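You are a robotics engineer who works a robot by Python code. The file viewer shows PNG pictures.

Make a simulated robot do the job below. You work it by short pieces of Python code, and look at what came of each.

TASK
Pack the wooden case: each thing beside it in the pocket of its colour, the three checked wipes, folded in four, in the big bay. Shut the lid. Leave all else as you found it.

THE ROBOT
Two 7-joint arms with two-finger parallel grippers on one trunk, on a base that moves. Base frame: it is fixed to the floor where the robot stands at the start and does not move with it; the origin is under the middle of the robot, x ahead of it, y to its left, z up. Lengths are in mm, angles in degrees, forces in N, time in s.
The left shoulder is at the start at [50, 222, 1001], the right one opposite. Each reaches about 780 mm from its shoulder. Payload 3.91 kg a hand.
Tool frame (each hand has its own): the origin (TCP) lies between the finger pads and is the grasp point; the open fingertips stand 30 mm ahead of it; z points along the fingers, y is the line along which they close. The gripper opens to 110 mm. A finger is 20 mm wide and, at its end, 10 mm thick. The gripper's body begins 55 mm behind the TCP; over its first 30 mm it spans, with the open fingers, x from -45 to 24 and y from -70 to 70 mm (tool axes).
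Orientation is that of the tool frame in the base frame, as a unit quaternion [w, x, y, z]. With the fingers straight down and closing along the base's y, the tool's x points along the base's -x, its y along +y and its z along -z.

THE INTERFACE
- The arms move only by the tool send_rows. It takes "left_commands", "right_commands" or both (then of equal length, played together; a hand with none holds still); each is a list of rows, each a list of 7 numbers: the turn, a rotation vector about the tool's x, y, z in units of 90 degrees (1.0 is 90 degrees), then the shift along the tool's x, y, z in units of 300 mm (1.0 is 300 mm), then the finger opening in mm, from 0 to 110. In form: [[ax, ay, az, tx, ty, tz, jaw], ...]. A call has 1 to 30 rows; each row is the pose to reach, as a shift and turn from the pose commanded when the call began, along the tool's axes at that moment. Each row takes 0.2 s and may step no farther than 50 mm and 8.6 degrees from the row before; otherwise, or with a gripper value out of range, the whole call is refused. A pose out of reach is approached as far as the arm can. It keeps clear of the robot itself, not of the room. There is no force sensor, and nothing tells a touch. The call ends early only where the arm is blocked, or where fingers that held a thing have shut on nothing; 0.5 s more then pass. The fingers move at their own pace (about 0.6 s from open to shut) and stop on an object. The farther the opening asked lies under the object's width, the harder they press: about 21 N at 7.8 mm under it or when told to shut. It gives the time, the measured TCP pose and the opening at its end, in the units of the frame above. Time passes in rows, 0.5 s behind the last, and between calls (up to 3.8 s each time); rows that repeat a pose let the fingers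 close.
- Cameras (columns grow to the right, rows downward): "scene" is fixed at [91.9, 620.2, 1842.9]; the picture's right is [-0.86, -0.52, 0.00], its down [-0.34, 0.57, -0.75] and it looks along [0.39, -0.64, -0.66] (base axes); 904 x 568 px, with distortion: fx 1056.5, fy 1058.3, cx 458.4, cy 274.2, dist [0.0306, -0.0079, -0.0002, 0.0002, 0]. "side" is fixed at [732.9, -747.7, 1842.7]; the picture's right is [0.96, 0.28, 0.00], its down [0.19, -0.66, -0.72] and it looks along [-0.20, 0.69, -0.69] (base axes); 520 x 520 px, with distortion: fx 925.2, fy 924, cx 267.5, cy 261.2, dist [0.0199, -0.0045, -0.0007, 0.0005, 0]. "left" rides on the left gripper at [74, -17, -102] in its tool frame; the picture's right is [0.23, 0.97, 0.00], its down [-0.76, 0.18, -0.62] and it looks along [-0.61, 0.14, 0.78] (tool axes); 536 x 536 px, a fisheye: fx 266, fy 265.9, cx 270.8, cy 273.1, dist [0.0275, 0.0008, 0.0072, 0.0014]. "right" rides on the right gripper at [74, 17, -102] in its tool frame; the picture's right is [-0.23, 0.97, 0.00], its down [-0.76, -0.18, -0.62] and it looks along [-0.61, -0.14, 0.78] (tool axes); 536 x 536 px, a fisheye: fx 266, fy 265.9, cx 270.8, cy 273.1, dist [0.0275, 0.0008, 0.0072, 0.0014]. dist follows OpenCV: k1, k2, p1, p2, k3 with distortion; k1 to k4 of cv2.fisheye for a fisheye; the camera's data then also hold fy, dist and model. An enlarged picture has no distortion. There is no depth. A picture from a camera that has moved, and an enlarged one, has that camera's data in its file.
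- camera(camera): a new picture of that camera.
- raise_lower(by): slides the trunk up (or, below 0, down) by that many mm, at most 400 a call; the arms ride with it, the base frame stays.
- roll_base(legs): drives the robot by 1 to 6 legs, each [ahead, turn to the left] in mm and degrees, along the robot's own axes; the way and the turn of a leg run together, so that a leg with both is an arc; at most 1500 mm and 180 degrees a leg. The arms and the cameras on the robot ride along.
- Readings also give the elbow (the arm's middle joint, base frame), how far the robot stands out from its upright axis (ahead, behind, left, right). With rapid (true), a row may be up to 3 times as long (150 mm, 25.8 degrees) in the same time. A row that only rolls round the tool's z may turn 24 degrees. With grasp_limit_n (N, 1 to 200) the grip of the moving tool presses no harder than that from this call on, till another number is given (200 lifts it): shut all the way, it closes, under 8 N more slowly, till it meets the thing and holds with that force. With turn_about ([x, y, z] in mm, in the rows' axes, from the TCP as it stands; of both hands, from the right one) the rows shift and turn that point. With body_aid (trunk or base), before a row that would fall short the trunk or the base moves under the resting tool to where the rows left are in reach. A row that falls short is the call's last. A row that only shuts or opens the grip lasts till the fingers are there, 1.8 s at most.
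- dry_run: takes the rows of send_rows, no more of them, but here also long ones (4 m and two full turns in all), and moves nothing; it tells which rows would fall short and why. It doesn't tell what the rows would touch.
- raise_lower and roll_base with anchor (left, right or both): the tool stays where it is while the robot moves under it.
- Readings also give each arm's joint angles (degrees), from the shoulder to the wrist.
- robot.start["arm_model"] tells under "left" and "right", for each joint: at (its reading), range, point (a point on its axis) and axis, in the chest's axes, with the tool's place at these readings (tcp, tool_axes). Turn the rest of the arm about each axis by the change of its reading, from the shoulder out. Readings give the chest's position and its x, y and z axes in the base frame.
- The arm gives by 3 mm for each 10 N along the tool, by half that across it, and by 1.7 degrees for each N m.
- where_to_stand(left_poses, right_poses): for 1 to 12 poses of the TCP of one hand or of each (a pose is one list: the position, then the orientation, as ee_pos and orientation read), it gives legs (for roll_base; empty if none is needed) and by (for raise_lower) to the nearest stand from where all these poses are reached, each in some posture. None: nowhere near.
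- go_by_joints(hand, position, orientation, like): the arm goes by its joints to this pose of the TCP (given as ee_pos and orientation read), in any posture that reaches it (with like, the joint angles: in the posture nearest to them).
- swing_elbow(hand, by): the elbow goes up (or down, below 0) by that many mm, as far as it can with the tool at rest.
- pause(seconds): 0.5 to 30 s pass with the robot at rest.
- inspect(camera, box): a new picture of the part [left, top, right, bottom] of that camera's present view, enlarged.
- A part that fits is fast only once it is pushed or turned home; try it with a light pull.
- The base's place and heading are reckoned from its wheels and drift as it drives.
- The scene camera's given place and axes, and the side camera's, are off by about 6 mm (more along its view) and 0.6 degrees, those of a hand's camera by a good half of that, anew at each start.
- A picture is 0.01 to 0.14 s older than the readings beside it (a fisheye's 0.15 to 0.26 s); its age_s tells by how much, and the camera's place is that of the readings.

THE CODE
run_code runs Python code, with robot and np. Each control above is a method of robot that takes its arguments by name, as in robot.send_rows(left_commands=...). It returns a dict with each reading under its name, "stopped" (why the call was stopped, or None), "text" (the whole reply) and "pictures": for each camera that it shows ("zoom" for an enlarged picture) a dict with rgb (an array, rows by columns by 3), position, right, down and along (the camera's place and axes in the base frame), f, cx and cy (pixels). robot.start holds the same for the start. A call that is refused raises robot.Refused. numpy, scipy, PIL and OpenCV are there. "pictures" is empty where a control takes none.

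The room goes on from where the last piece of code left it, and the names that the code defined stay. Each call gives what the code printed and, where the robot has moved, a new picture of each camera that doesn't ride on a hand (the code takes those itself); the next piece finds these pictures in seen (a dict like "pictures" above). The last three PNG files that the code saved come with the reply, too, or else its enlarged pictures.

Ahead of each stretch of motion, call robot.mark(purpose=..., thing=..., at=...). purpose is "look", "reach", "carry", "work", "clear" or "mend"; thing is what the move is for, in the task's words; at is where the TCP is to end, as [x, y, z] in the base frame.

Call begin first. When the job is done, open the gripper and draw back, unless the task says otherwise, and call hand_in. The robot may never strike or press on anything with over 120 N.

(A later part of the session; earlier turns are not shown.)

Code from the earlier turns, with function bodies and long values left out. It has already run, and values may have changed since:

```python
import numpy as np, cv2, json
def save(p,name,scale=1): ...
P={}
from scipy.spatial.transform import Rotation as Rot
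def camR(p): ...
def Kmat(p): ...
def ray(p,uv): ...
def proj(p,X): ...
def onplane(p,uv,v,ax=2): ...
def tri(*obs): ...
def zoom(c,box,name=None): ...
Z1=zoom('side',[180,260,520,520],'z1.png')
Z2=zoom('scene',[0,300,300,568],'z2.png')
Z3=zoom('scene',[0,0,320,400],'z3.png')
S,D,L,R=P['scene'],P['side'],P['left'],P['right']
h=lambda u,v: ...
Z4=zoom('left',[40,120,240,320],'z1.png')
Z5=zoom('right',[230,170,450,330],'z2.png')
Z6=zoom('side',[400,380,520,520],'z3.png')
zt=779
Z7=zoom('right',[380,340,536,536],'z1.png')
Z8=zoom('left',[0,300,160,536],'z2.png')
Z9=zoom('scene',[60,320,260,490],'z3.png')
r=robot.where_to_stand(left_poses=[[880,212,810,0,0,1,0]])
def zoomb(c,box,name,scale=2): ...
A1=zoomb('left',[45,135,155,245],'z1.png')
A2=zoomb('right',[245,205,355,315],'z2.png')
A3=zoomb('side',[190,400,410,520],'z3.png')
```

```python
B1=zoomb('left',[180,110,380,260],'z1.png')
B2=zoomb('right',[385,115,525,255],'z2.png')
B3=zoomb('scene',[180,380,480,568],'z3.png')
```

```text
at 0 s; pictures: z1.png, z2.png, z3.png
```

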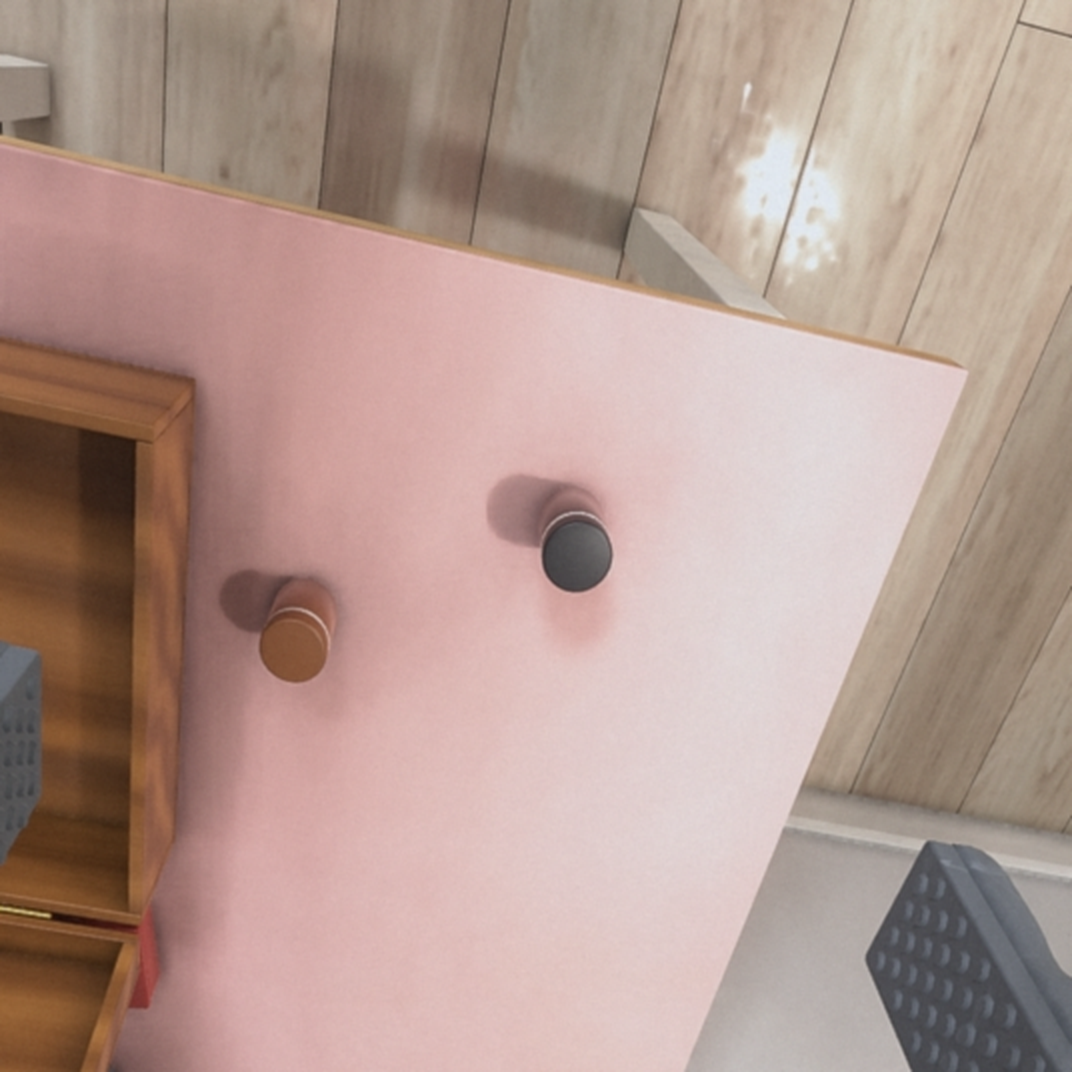

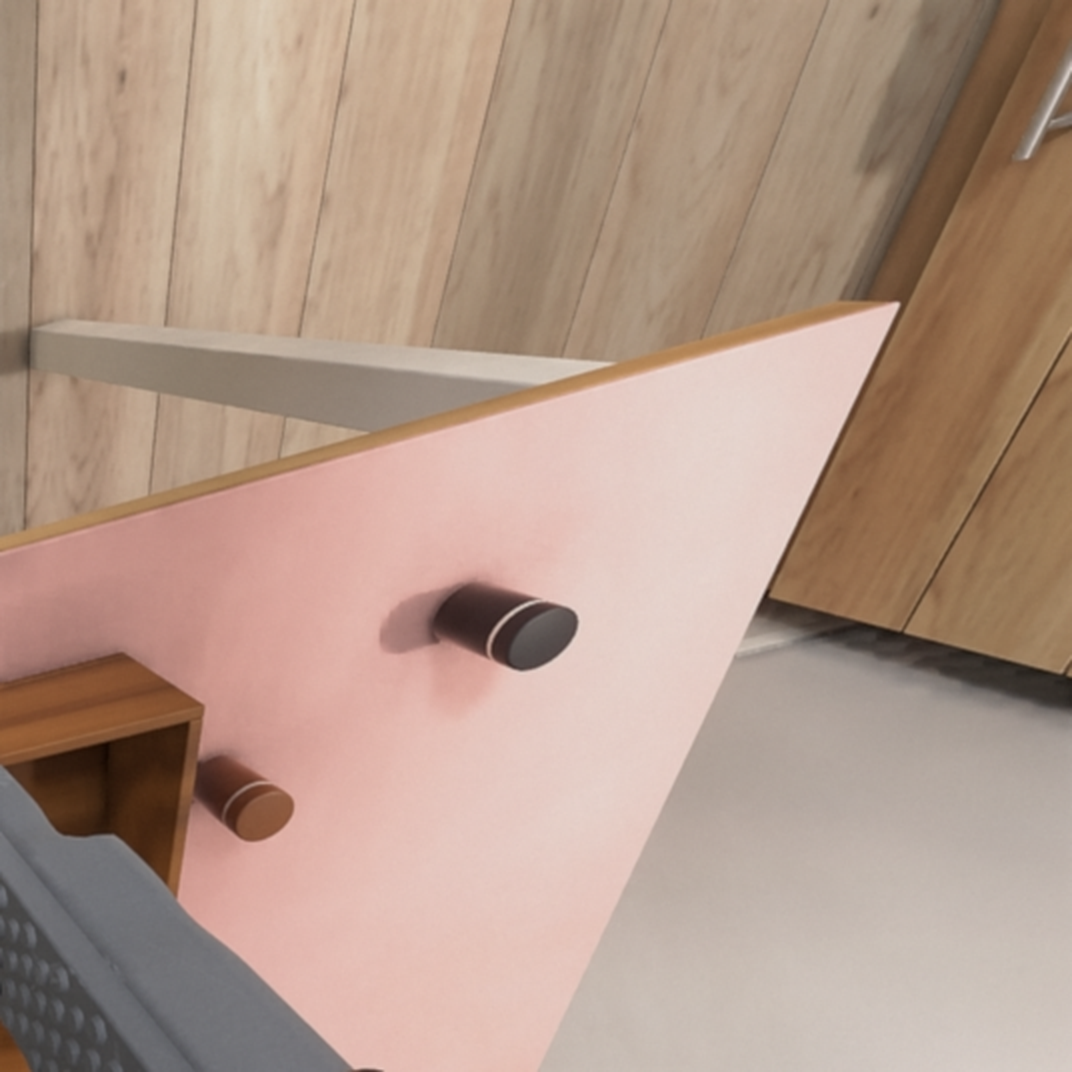

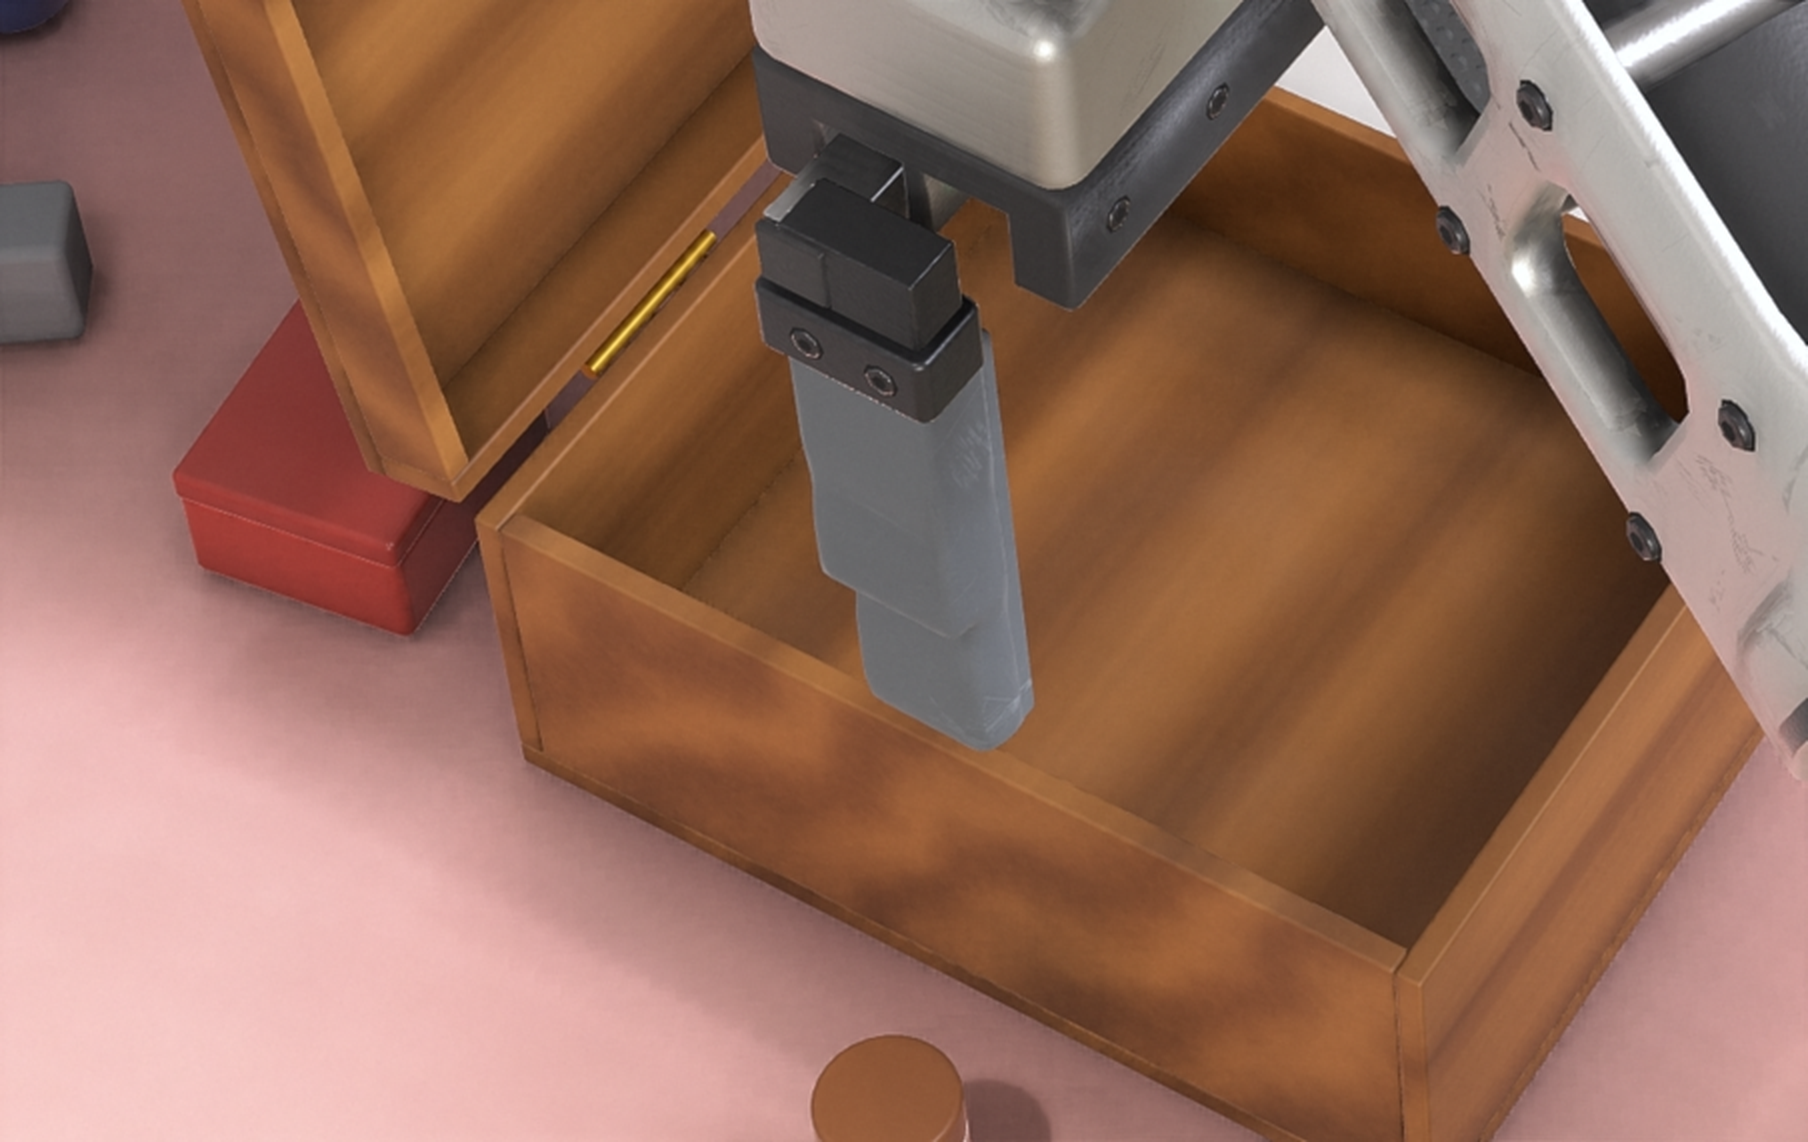

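```python
C1=zoomb('scene',[470,200,720,430],'z1.png')
C2=zoomb('side',[0,40,330,380],'z2.png')
C3=zoomb('side',[240,220,520,520],'z3.png')
```

```text
at 0 s; pictures: z1.png, z2.png, z3.png
```

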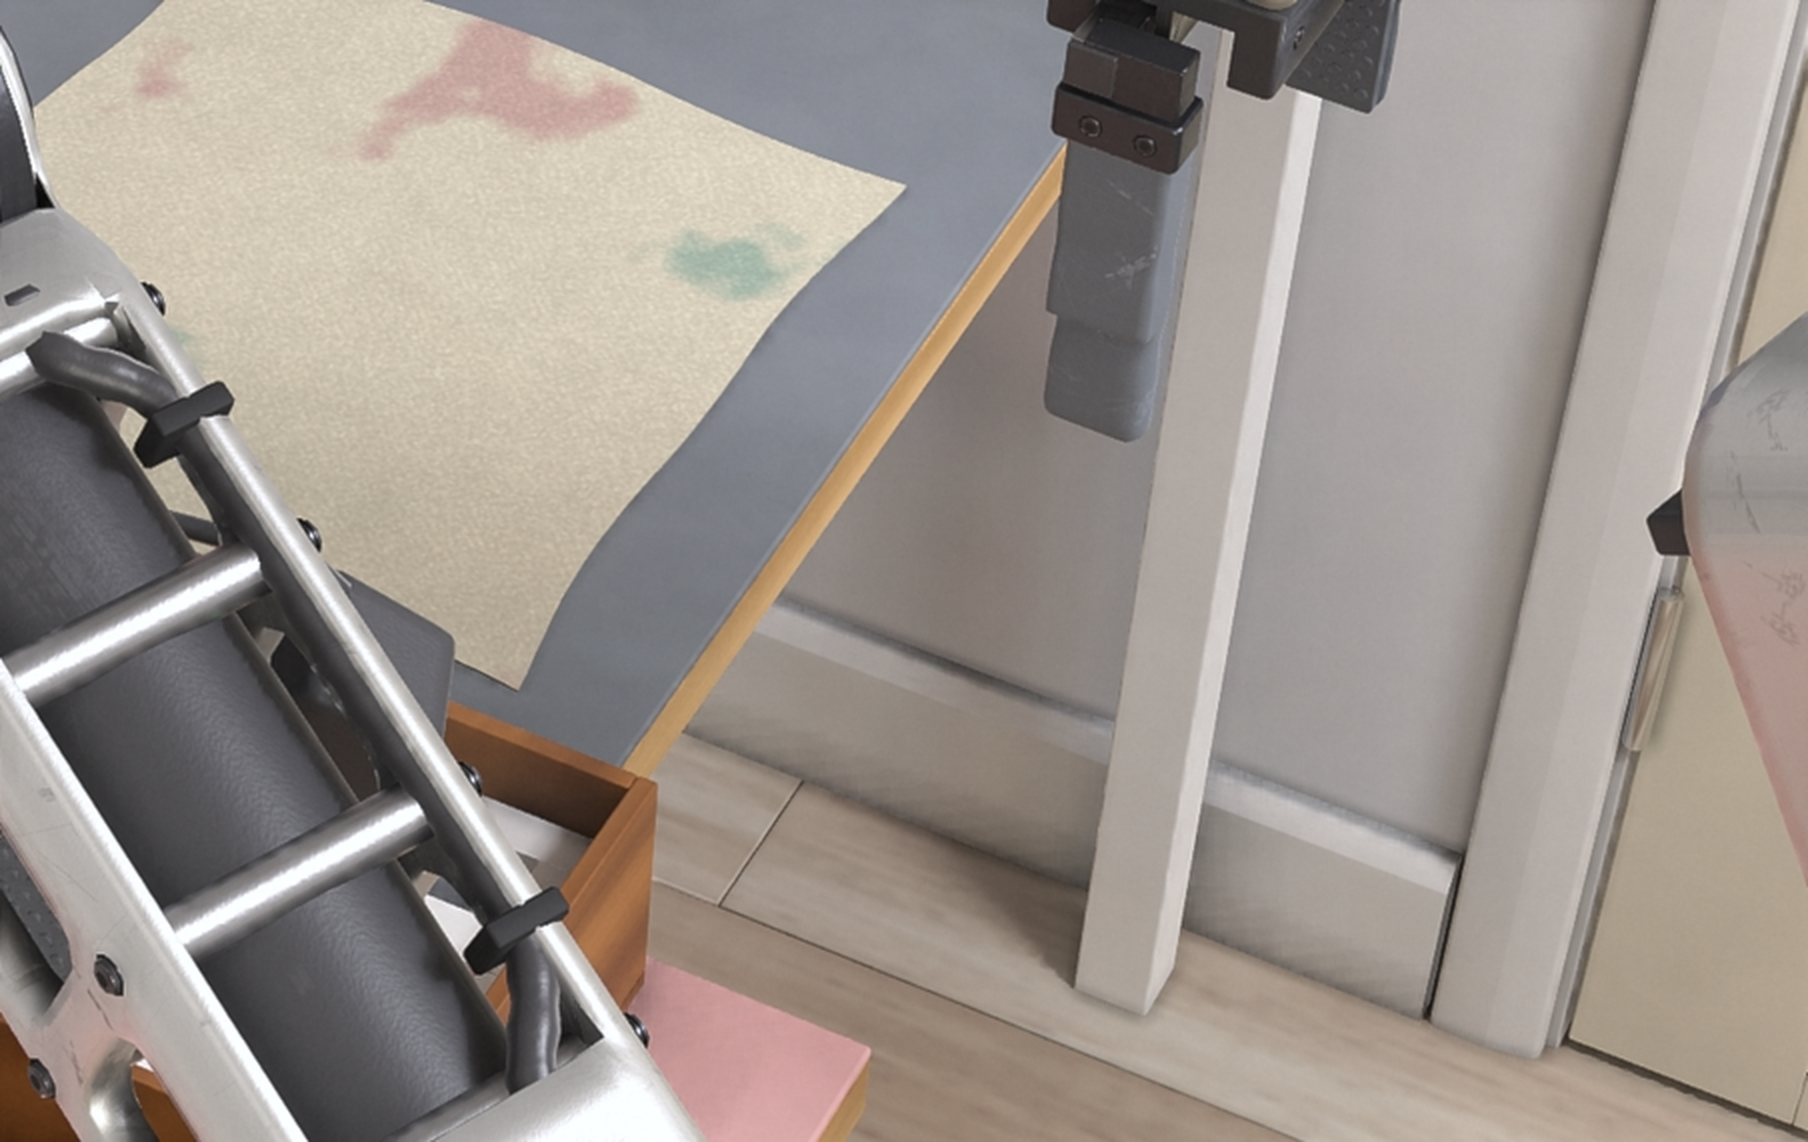

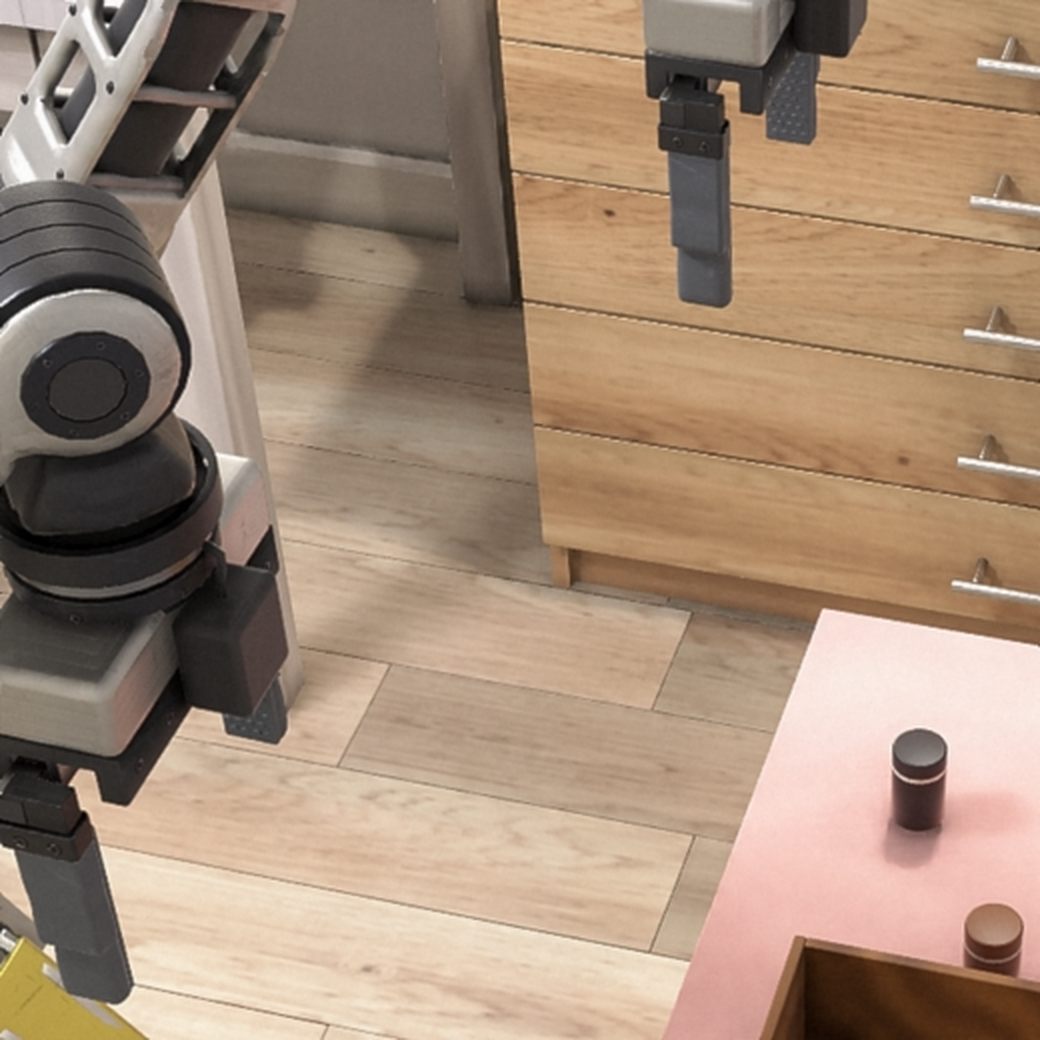

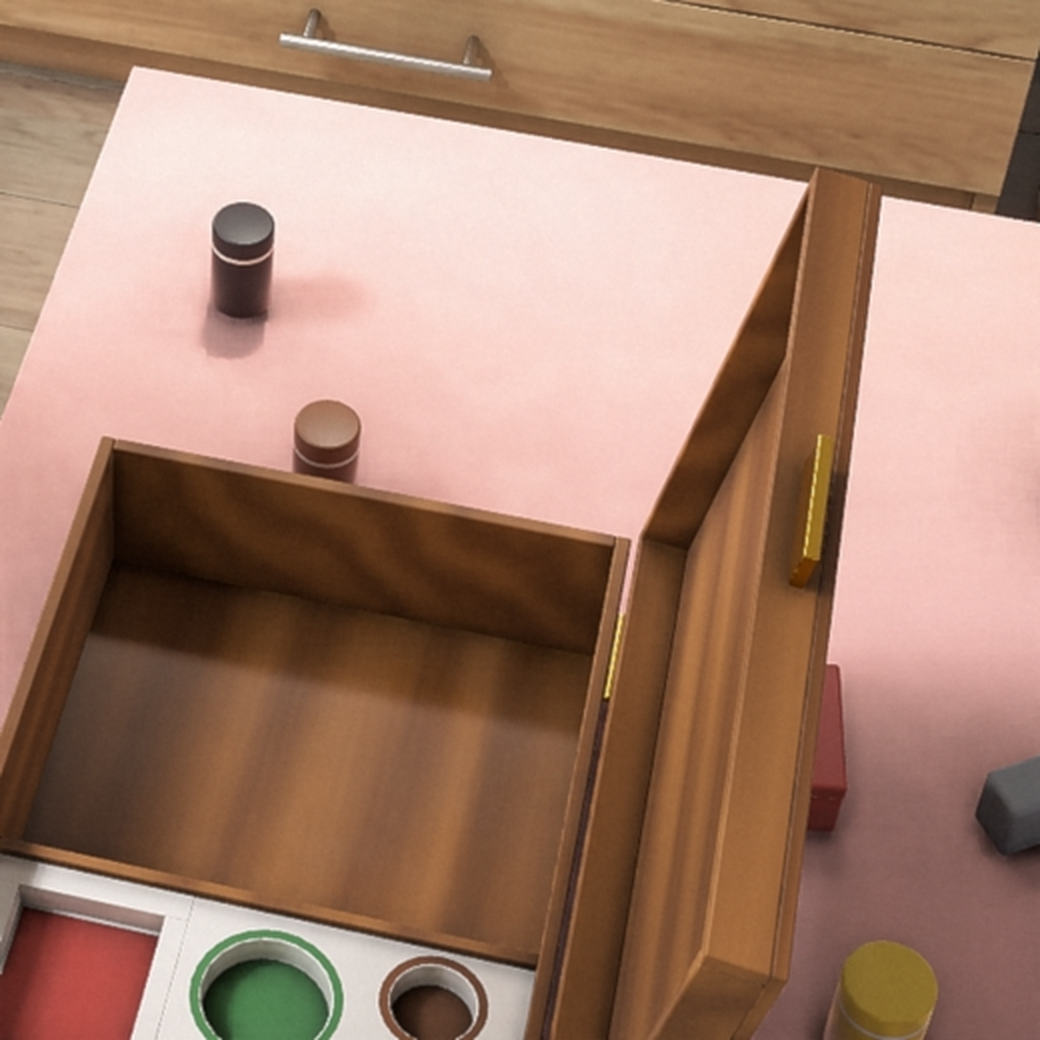

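```python
from scipy.optimize import least_squares
def q2R(q): return Rot.from_quat([q[1],q[2],q[3],q[0]]).as_matrix()
def R2q(Rm):
    q=Rot.from_matrix(Rm).as_quat(); return [q[3],q[0],q[1],q[2]]
def pose_of(r,hand): return np.array(r[hand+'_ee_pos'],float),q2R(r[hand+'_orientation'])
st=robot.start
STAND=0
def tag(p,cam,r=None,scale=1):
    p['cam']=cam; p['stand']=STAND; p['scale']=scale
    if cam in('left','right'): p['tool']=pose_of(r,cam)
    else: p['tool']=(np.zeros(3),np.eye(3))
    return p
for p,c in [(A1,'left'),(A2,'right'),(A3,'side'),(B1,'left'),(B2,'right'),(B3,'scene'),(C1,'scene'),(C2,'side'),(C3,'side')]: tag(p,c,st,2)
for p,c in [(Z1,'side'),(Z2,'scene'),(Z3,'scene'),(Z4,'left'),(Z5,'right'),(Z6,'side'),(Z7,'right'),(Z8,'left'),(Z9,'scene'),(S,'scene'),(D,'side'),(L,'left'),(R,'right')]: tag(p,c,st,1)
def px(p,uv): s=p.get('scale',1); return ((uv[0]+.5)/s-.5,(uv[1]+.5)/s-.5)
def upx(p,uv): s=p.get('scale',1); return (np.array(uv)+.5)*s-.5
pl,Rl=pose_of(st,'left'); pr,Rr=pose_of(st,'right')
for t in [(10,55,30),(-10,55,30),(10,65,30)]: print(t,upx(B1,proj(B1,pl+Rl@t)))
for t in [(10,65,30),(-10,65,30),(10,55,30)]: print(t,upx(B3,proj(B3,pl+Rl@t)),upx(C1,proj(C1,pr+Rr@t)))
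for t in [(10,-65,30),(-10,-65,30),(-10,55,30),(10,55,30)]: print(t,upx(C2,proj(C2,pl+Rl@t)),upx(C2,proj(C2,pr+Rr@t)))
r=robot.inspect(camera='left',box=[130,170,230,270]); print(r.keys())
F1=tag(r['pictures']['zoom'],'left',st,2); save(F1,'z1.png',2)
F2=tag(zoom('right',[130,220,230,320]),'right',st,2); save(F2,'z2.png',2)
F3=tag(zoom('right',[335,180,435,280]),'right',st,2); save(F3,'z3.png',2)
for t in [(10,-55,30),(-10,-55,30)]: print(t,upx(F1,proj(F1,pl+Rl@t)),upx(F2,proj(F2,pr+Rr@t)))
for t in [(10,55,30),(-10,55,30)]: print(t,upx(F3,proj(F3,pr+Rr@t)))
```

```text
(10, 55, 30) [918.38 837.22]
(-10, 55, 30) [853.2 960.3]
(10, 65, 30) [989.98 852.58]
(10, 65, 30) [923.8  739.71] [1071.62  442.95]
(-10, 65, 30) [798.1  674.15] [979.24 408.19]
(10, 55, 30) [969.6  685.01] [1092.31  413.96]
(10, -65, 30) [691.52 310.67] [ 82.87 997.47]
(-10, -65, 30) [739.67 318.97] [ 140.22 1010.86]
(-10, 55, 30) [822.87 156.21] [293.15 752.55]
(10, 55, 30) [777.77 149.02] [240.04 741.33]
dict_keys(['stopped', 'text', '4.41 times; it has an f, cx and cy of its own', 'pictures'])
(10, -55, 30) [553.22 368.54] [536.61 246.88]
(-10, -55, 30) [553.45 666.28] [673.43 500.43]
(10, 55, 30) [278.4  323.19]
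(-10, 55, 30) [279.18 601.41]
at 0 s; pictures: z1.png, z2.png, z3.png
```

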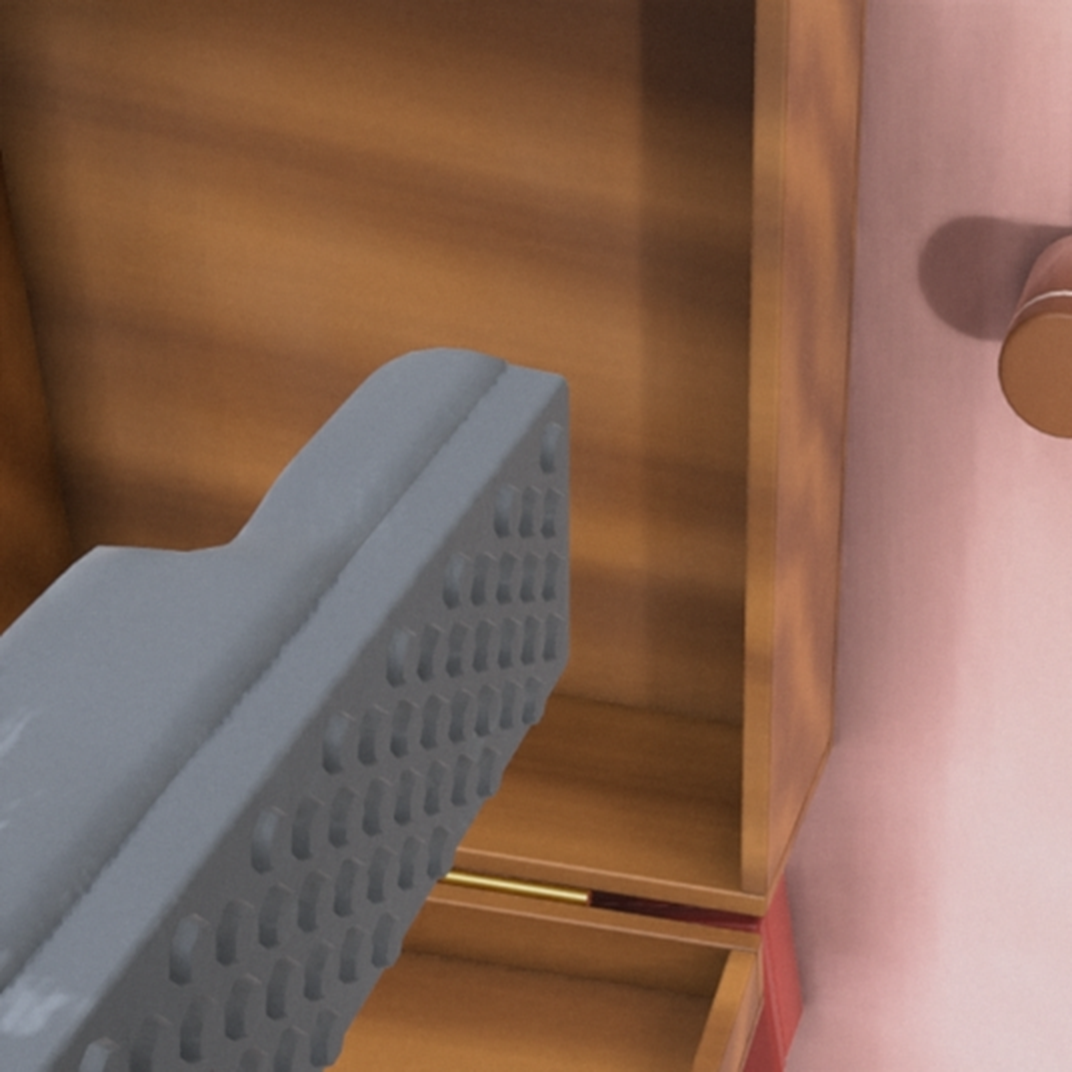

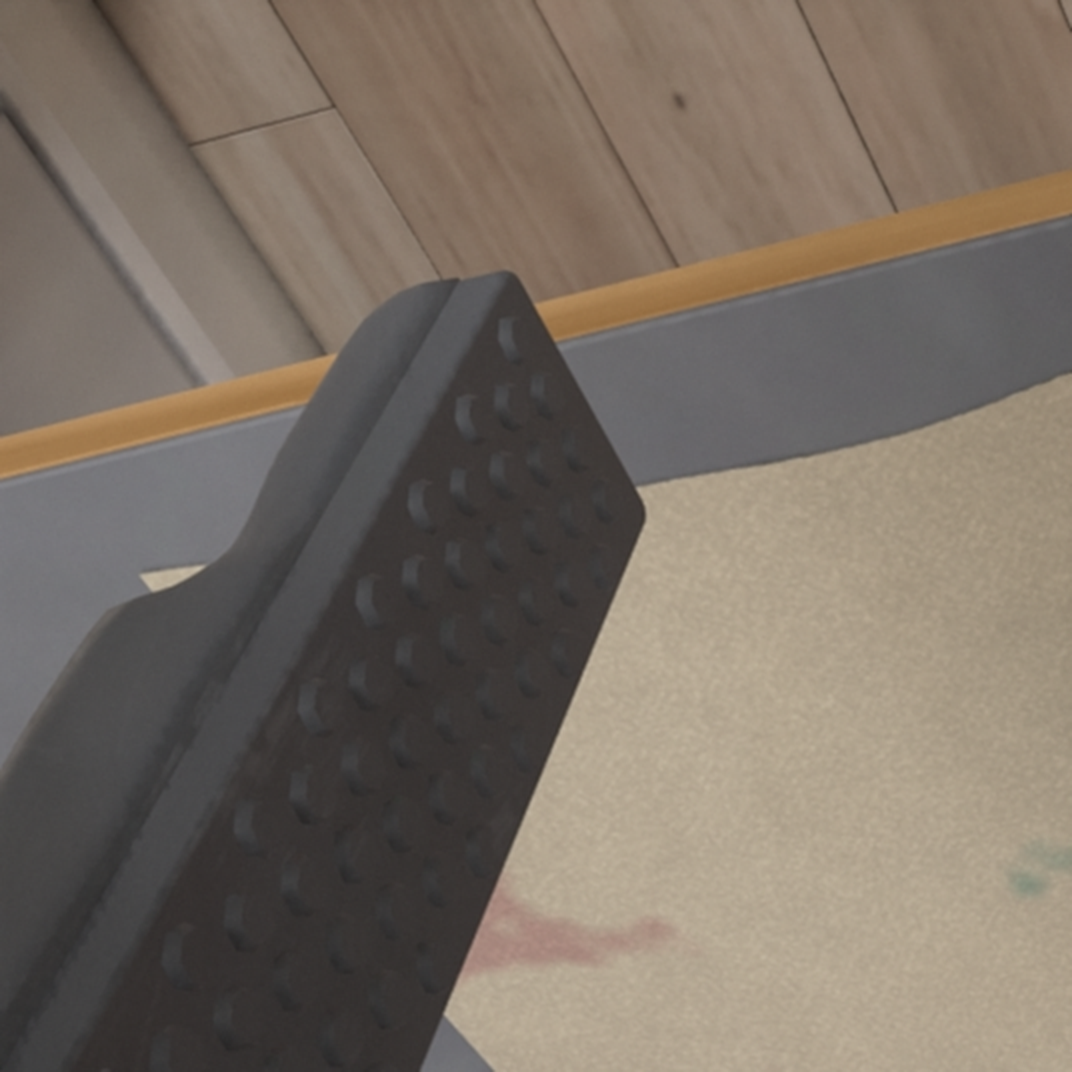

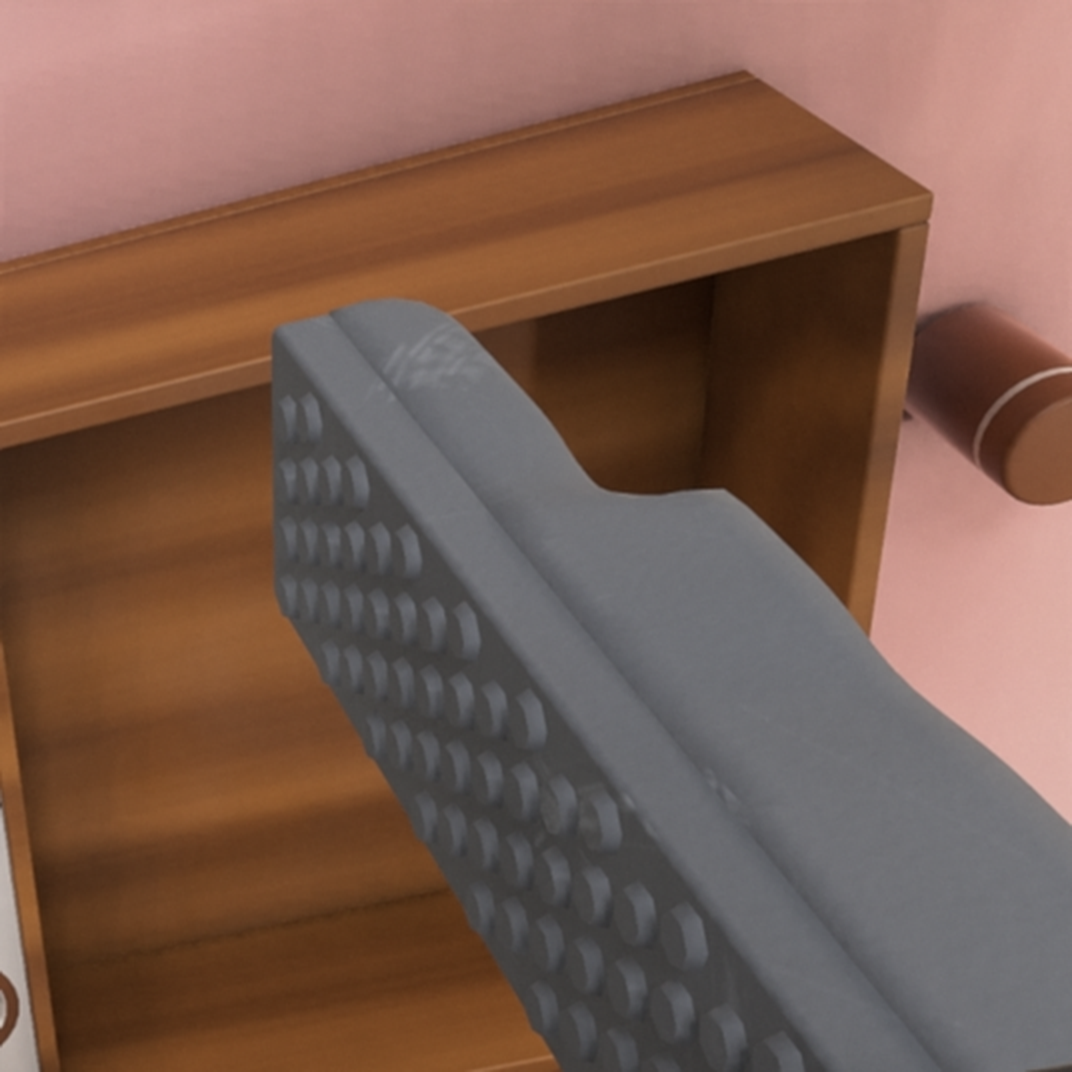

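```python
CAMS=['scene','side','left','right']
CORR={c:np.zeros(6) for c in CAMS}
BASE={0:np.zeros(3)}   # true = Rz(th)*(reported-c)+c+(dx,dy)
BASEC={0:np.zeros(3)}
NOM={'scene':np.array(S['position']),'side':np.array(D['position']),'left':np.array([74,-17,-102.]),'right':np.array([74,17,-102.])}
def rawray(p,uv):
    o,d=ray(p,px(p,uv)); t,Rm=p['tool']; return Rm.T@(o-t),Rm.T@d
def b2w(X,stand,B=None):
    b=(B or BASE)[stand]; c=BASEC[stand]; Rz=Rot.from_euler('z',b[2],degrees=True).as_matrix()
    return Rz@(np.array(X,float)-c)+c+[b[0],b[1],0],Rz
def corr_ray(p,o,d,C=None,B=None):
    c=(C or CORR)[p['cam']]; t,Rm=p['tool']
    o=o+c[:3]; d=Rot.from_rotvec(np.radians(c[3:])).apply(d)
    o=Rm@o+t; d=Rm@d
    if p['cam'] in('left','right'):
        o,Rz=b2w(o,p['stand'],B); d=Rz@d
    return o,d
def cray(p,uv): return corr_ray(p,*rawray(p,uv))
def cplane(p,uv,v,ax=2):
    o,d=cray(p,uv); return o+d*(v-o[ax])/d[ax]
def ctri(*obs):
    A=np.zeros((3,3));b=np.zeros(3);rs=[]
    for p,uv in obs:
        o,d=cray(p,uv);M=np.eye(3)-np.outer(d,d);A+=M;b+=M@o;rs.append((o,M))
    X=np.linalg.solve(A,b)
    return X.round(1),[round(float(np.linalg.norm(M@(X-o))),1) for o,M in rs]
def cproj(p,X):
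    X=np.atleast_2d(np.array(X,float)); t,Rm=p['tool']; c=CORR[p['cam']]
    if p['cam'] in('left','right'):
        b=BASE[p['stand']]; cc=BASEC[p['stand']]; Rz=Rot.from_euler('z',b[2],degrees=True).as_matrix()
        X=(X-cc-[b[0],b[1],0])@Rz+cc
    Xt=(X-t)@Rm; o=Rm.T@(np.array(p['position'])-t)
    Xt=Rot.from_rotvec(-np.radians(c[3:])).apply(Xt-o-c[:3])+o
    return upx(p,proj(p,Xt@Rm.T+t))
OBS={}; KNOWN=[]
def ob(name,*a):
    for p,uv in a: OBS.setdefault(name,[]).append((p,)+rawray(p,uv))
def kn(p,uv,X,stand=0,sig=0.4): KNOWN.append((p,)+rawray(p,uv)+(np.array(X,float),stand,sig))
ob('rimFR',(A1,(131,207)),(A2,(111,250)),(C1,(657,784)))
ob('botFR',(A1,(345,182)),(A2,(124,75)))
ob('rimFRi',(A1,(162,234)),(A2,(147,269)),(C1,(630,787)))
ob('foamBR',(A1,(483,860)),(A2,(384,915)))
ob('foamBL',(A1,(836,916)),(A2,(902,813)),(A3,(918,902)))
ob('rimBR',(A1,(424,900)),(A2,(369,1003)))
ob('rimBRi',(A1,(437,891)),(A2,(387,986)))
ob('greyBL',(A1,(463,491)),(A2,(410,430)))
ob('greyBR',(A1,(378,476)),(A2,(299,456)))
ob('greyBRf',(A1,(407,465)),(A2,(301,419)))
ob('redBL',(A1,(733,555)),(A2,(782,360)),(A3,(412,827)))
ob('redBR',(A1,(524,517)),(A2,(488,428)))
ob('redBRf',(A1,(550,504)),(A2,(490,391)))
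ob('redBLf',(A2,(766,327)),(A3,(405,852)))
ob('redFL',(A1,(690,372)),(A3,(214,783)))
ob('redFR',(A1,(463,325)),(A3,(152,985)))
ob('pyellow',(A1,(490,633)),(A2,(429,604)))
ob('pgreen',(A1,(687,668)),(A2,(705,543)),(A3,(551,938)))
ob('pblack',(A1,(521,789)),(A2,(449,798)))
ob('pblue',(A1,(644,810)),(A2,(619,764)))
ob('pbrown',(A1,(764,830)),(A2,(793,728)),(A3,(780,946)))
ob('hR1',(A1,(542,929)),(A2,(533,985)))
ob('hR2',(A1,(663,945)),(A2,(699,954)))
ob('rimFL',(A3,(328,172)),(B1,(168,425)),(B2,(204,707)),(B3,(1422,985)),(F3,(933,194)))
ob('rimFLi',(A3,(343,190)),(B1,(136,440)),(F3,(896,232)),(B3,(1406,947)))
ob('botFL',(B1,(195,378)),(F3,(746,71)),(B2,(122,653)))
ob('rimBL',(B3,(477,519)),(C3,(630,540)),(F1,(765,914)))
ob('hL1',(B3,(590,372)),(C3,(624,616)),(F1,(590,897)))
ob('hL2',(B3,(713,235)),(C3,(608,697)))
ob('brown',(A3,(635,154)),(B1,(294,650)),(B2,(267,814)))
ob('black',(B1,(577,557)),(B2,(542,638)),(C3,(243,224)))
ob('tabFL',(B1,(967,371)),(B2,(899,303)),(C3,(134,67)))
ob('tabFR',(C1,(870,1050)),(Z4,(109,17)),(Z5,(32,138)))
ob('paper1',(C1,(906,186)),(F2,(139,574)))
ob('paper2',(C1,(518,690)),(A1,(184,404)))
kn(F1,(568,374),pl+Rl@[10,-55,30]);kn(F1,(568,668),pl+Rl@[-10,-55,30]);kn(B1,(930,840),pl+Rl@[10,55,30]);kn(B1,(865,960),pl+Rl@[-10,55,30])
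kn(F2,(510,266),pr+Rr@[10,-55,30]);kn(F2,(648,515),pr+Rr@[-10,-55,30]);kn(F3,(272,326),pr+Rr@[10,55,30]);kn(F3,(276,603),pr+Rr@[-10,55,30])
for p,uv,X in [(B3,(992,755),pl+Rl@[10,65,30]),(B3,(868,690),pl+Rl@[-10,65,30]),(C1,(1135,445),pr+Rr@[10,65,30]),(C1,(1043,410),pr+Rr@[-10,65,30]),
  (C2,(680,300),pl+Rl@[10,-65,30]),(C2,(728,308),pl+Rl@[-10,-65,30]),(C2,(812,145),pl+Rl@[-10,55,30]),(C2,(766,138),pl+Rl@[10,55,30]),
  (C2,(68,994),pr+Rr@[10,-65,30]),(C2,(126,1007),pr+Rr@[-10,-65,30]),(C2,(280,746),pr+Rr@[-10,55,30]),(C2,(226,735),pr+Rr@[10,55,30])]: kn(p,uv,X,0,1.2)
PTS={}
LEVEL=[['rimFR','rimFRi','rimBR','rimBRi','rimFL','rimFLi','rimBL'],['foamBR','foamBL','greyBL','greyBR','redBL','redBR','redFL','redFR','pyellow','pgreen','pblack','pblue','pbrown'],['botFR','botFL','tabFL','tabFR']]
def ba(verbose=True):
    global CORR,BASE,PTS
    stands=[s for s in BASE if s!=0]
    def unpack(x):
        C={c:x[6*i:6*i+6] for i,c in enumerate(CAMS)}; B={0:np.zeros(3)}
        for i,s in enumerate(stands): B[s]=x[24+3*i:27+3*i]
        return C,B
    def res(x,out=None):
        C,B=unpack(x); rr=[]; pts={}
        for n,obs in OBS.items():
            A=np.zeros((3,3));b=np.zeros(3);rs=[]
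            for p,o,d in obs:
                o,d=corr_ray(p,o,d,C,B);M=np.eye(3)-np.outer(d,d)
                w=1/(0.7 if p['cam'] in('left','right') else 1.0)
                A+=M*w*w;b+=M@o*w*w;rs.append((o,M,w))
            X=np.linalg.solve(A+1e-9*np.eye(3),b); pts[n]=X
            e=[M@(X-o)*w for o,M,w in rs]; rr+=e
            if out is not None: out[n]=(X,[round(float(np.linalg.norm(v)/r_[2]),1) for v,r_ in zip(e,rs)])
        for g in LEVEL:
            z=np.array([pts[n][2] for n in g if n in pts]); rr.append((z-z.mean())/1.2)
        for i,(p,o,d,X,s,sig) in enumerate(KNOWN):
            o,d=corr_ray(p,o,d,C,B); Xw=b2w(X,s,B)[0]; e=(Xw-o)-d*((Xw-o)@d); rr.append(e/sig)
            if out is not None: out['k%d'%i]=(Xw,[round(float(np.linalg.norm(e)),1)])
        for c in CAMS:
            s=(5,.5) if c in('scene','side') else (2.5,.3)
            rr+= [C[c][:3]/s[0],C[c][3:]/s[1]]
        for s in stands: rr.append(B[s]/[20,20,2])
        return np.concatenate(rr)
    x0=np.concatenate([CORR[c] for c in CAMS]+[BASE[s] for s in stands])
    sol=least_squares(res,x0,loss='soft_l1',f_scale=1.5)
    CORR,BASE=unpack(sol.x); out={}; res(sol.x,out); PTS={k:v[0] for k,v in out.items()}
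    print(CORR,BASE)
    for k,v in out.items():
        if verbose or max(v[1])>1.5: print(k,v[0].round(1),v[1])
ba()
```

```text
{'scene': array([ 5.99, -6.1 ,  2.12,  0.49, -0.01,  0.49]), 'side': array([-1.31,  4.75, -0.51, -0.25, -0.29, -0.13]), 'left': array([-0.3 , -0.31,  0.33,  0.24,  0.03,  0.19]), 'right': array([-1.09,  0.38,  1.58, -0.39,  0.15,  0.34])} {0: array([0., 0., 0.])}
rimFR [ 501.4 -246.9  854.5] [0.1, 0.0, 0.2]
botFR [ 500.7 -246.5  780.1] [0.6, 0.6]
rimFRi [ 506.4 -241.   855.3] [0.2, 0.2, 0.4]
foamBR [ 709.1 -234.4  830.9] [0.0, 0.0]
foamBL [ 702.9 -107.7  833.5] [0.9, 0.8, 1.3]
rimBR [ 714.5 -240.4  854.5] [0.1, 0.1]
rimBRi [ 709.8 -235.   854.2] [0.3, 0.3]
greyBL [ 569.7 -200.6  831.3] [0.3, 0.3]
greyBR [ 570.7 -225.   831.4] [0.1, 0.1]
greyBRf [ 569.5 -224.   819.7] [0.4, 0.4]
redBL [ 570.9 -121.6  831.3] [0.3, 0.4, 0.5]
redBR [ 573.9 -184.4  830.6] [0.0, 0.0]
redBRf [ 572.  -182.8  819.8] [0.2, 0.2]
redBLf [ 569.1 -123.2  821.1] [0.0, 0.0]
redFL [ 516.7 -123.   831.7] [0.4, 0.9]
redFR [ 518.9 -185.5  831.7] [0.1, 0.3]
pyellow [ 616.  -205.3  831.8] [0.0, 0.0]
pgreen [ 613.9 -143.5  831.7] [0.3, 0.3, 0.4]
pblack [ 674.4 -211.6  831.6] [0.1, 0.1]
pblue [ 673.3 -170.6  831.5] [0.0, 0.0]
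pbrown [ 671.9 -129.5  831.5] [0.1, 0.1, 0.1]
hR1 [ 716.2 -200.6  856.3] [0.0, 0.0]
hR2 [ 715.  -160.3  855.5] [0.8, 0.8]
rimFL [491.4  74.2 852.7] [1.4, 2.9, 1.4, 2.6, 1.0]
rimFLi [497.2  66.9 854.9] [0.5, 0.1, 0.2, 0.5]
botFL [490.9  72.1 778.1] [0.1, 0.3, 0.3]
rimBL [704.8  79.3 854.5] [0.4, 0.3, 0.1]
hL1 [708.4  40.1 855.8] [0.2, 0.2, 0.2]
hL2 [709.1   0.2 856.9] [0.1, 0.1]
brown [571.5 128.8 826.7] [0.4, 0.6, 0.7]
black [508.6 231.8 826.8] [0.5, 0.5, 0.3]
tabFL [419.1 369.2 777.4] [0.3, 0.4, 0.3]
tabFR [ 438.2 -257.   778.1] [0.4, 1.4, 1.2]
paper1 [ 589.2 -588.1  774.9] [0.2, 0.1]
paper2 [ 584.5 -327.3  775.5] [0.2, 0.1]
k0 [ 431.   125.1 1171.3] [0.2]
k1 [ 451.   125.1 1171.3] [0.2]
k2 [ 430.8  235.1 1171.3] [0.2]
k3 [ 450.8  235.1 1171.3] [0.3]
k4 [ 346.  -244.1 1145.5] [0.1]
k5 [ 366.  -244.1 1145.5] [0.4]
k6 [ 345.8 -134.1 1145.5] [0.3]
k7 [ 365.8 -134.1 1145.5] [0.1]
k8 [ 430.8  245.1 1171.3] [0.4]
k9 [ 450.8  245.1 1171.3] [0.6]
k10 [ 345.8 -124.1 1145.5] [0.3]
k11 [ 365.8 -124.1 1145.5] [0.3]
k12 [ 431.   115.1 1171.3] [0.4]
k13 [ 451.   115.1 1171.3] [0.5]
k14 [ 450.8  235.1 1171.3] [0.2]
k15 [ 430.8  235.1 1171.3] [0.2]
k16 [ 346.  -254.1 1145.5] [0.6]
k17 [ 366.  -254.1 1145.5] [0.6]
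k18 [ 365.8 -134.1 1145.5] [0.4]
k19 [ 345.8 -134.1 1145.5] [0.4]
at 0 s; pictures: none, as the robot has not moved
```

```python
OBS['rimFL']=[o for o in OBS['rimFL'] if o[0] is not B1]; ba(False)
ZT=778.5; ZF=831.5
def circ(p,uvs,z):
    X=np.array([cplane(p,uv,z)[:2] for uv in uvs]); A=np.c_[2*X,np.ones(len(X))]; s=np.linalg.lstsq(A,(X**2).sum(1),rcond=None)[0]
    r=np.sqrt(s[2]+s[0]**2+s[1]**2); return s[:2].round(1),round(2*r,1),(np.linalg.norm(X-s[:2],axis=1)-r).round(1)
print('yellow hole',circ(A2,[(345,605),(430,539),(513,598),(428,670)],ZF))
print('green hole',circ(A2,[(595,550),(710,456),(813,530),(700,629)],ZF))
print('black hole',circ(A2,[(382,798),(450,750),(517,795),(448,848)],ZF))
print('blue hole',circ(A2,[(552,766),(622,713),(687,760),(616,815)],ZF))
print('brown hole',circ(A2,[(724,733),(798,677),(861,720),(790,780)],ZF))
for n,c,uv,rad in [('yellow',PTS['pyellow'],(425,636),19),('green',PTS['pgreen'],(690,596),24),('black',PTS['pblack'],(445,813),16),('blue',PTS['pblue'],(612,780),16),('brown',PTS['pbrown'],(785,744),16)]:
    print(n,[ (z,round(np.linalg.norm(cplane(A2,uv,z)[:2]-c[:2]),1)) for z in (815,812,809,806,803)])
print('grey pocket',cplane(A1,(316,309),ZF),cplane(A1,(407,327),ZF))
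print('black top',circ(B1,[(542,557),(577,522),(612,556),(577,591)],826.7),'brown',circ(B1,[(260,648),(294,617),(328,650),(295,683)],826.7))
print('lid inner top L',ctri((Z2,(453,52)),(C3,(818,168))),'outer top L',ctri((Z2,(417,37)),(C3,(880,185))))
print('lid bottom back L',cplane(B3,(370,468),79.5,1),'lid bottom front',cplane(B3,(458,500),79.5,1),cplane(Z2,(417,37),81,1),cplane(Z2,(453,52),81,1))
G1=tag(zoom('scene',[140,335,270,495]),'scene',None,2); save(G1,'z1.png',2)
G2=tag(zoom('scene',[20,470,130,550]),'scene',None,1); save(G2,'z2.png',1)
G3=tag(zoom('side',[440,400,520,520]),'side',None,2); save(G3,'z3.png',2)
```

```text
{'scene': array([ 6.38, -6.1 ,  0.83,  0.45, -0.04,  0.45]), 'side': array([-1.82,  4.93, -0.4 , -0.26, -0.3 , -0.15]), 'left': array([-0.17, -0.11,  0.36,  0.28, -0.01,  0.23]), 'right': array([-1.07,  0.47,  1.7 , -0.36,  0.11,  0.38])} {0: array([0., 0., 0.])}
yellow hole (array([ 617.1, -205.8]), np.float64(37.2), array([ 0.2, -0.3,  0.2, -0.2]))
green hole (array([ 615. , -143.8]), np.float64(47.3), array([ 0.2, -0.2,  0.2, -0.2]))
black hole (array([ 675.3, -211.9]), np.float64(31.7), array([ 0.3, -0.3,  0.3, -0.3]))
blue hole (array([ 674. , -170.9]), np.float64(31.8), array([ 0., -0.,  0., -0.]))
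brown hole (array([ 672.9, -130. ]), np.float64(31.6), array([ 0.1, -0.1,  0.1, -0.1]))
yellow [(815, np.float64(22.5)), (812, np.float64(24.8)), (809, np.float64(27.1)), (806, np.float64(29.5)), (803, np.float64(31.8))]
green [(815, np.float64(27.5)), (812, np.float64(29.8)), (809, np.float64(32.1)), (806, np.float64(34.4)), (803, np.float64(36.7))]
black [(815, np.float64(19.9)), (812, np.float64(22.6)), (809, np.float64(25.3)), (806, np.float64(28.0)), (803, np.float64(30.7))]
blue [(815, np.float64(19.9)), (812, np.float64(22.6)), (809, np.float64(25.2)), (806, np.float64(27.9)), (803, np.float64(30.6))]
brown [(815, np.float64(19.7)), (812, np.float64(22.3)), (809, np.float64(25.0)), (806, np.float64(27.7)), (803, np.float64(30.3))]
grey pocket [ 524.43 -226.91  831.5 ] [ 523.48 -202.41  831.5 ]
black top (array([509.5, 231.5]), np.float64(27.1), array([ 0.2, -0.2,  0.2, -0.2])) brown (array([572.5, 128.2]), np.float64(28.1), array([-0. ,  0.1, -0.1,  0. ]))
lid inner top L (array([ 744.3,   81.1, 1067.8]), [1.3, 1.3]) outer top L (array([ 766.8,   81.2, 1066.2]), [0.2, 0.2])
lid bottom back L [731.65  79.5  854.03] lid bottom front [708.63  79.5  859.29] [ 766.75   81.   1065.97] [ 742.83   81.   1067.76]
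at 0 s; pictures: z1.png, z2.png, z3.png
```

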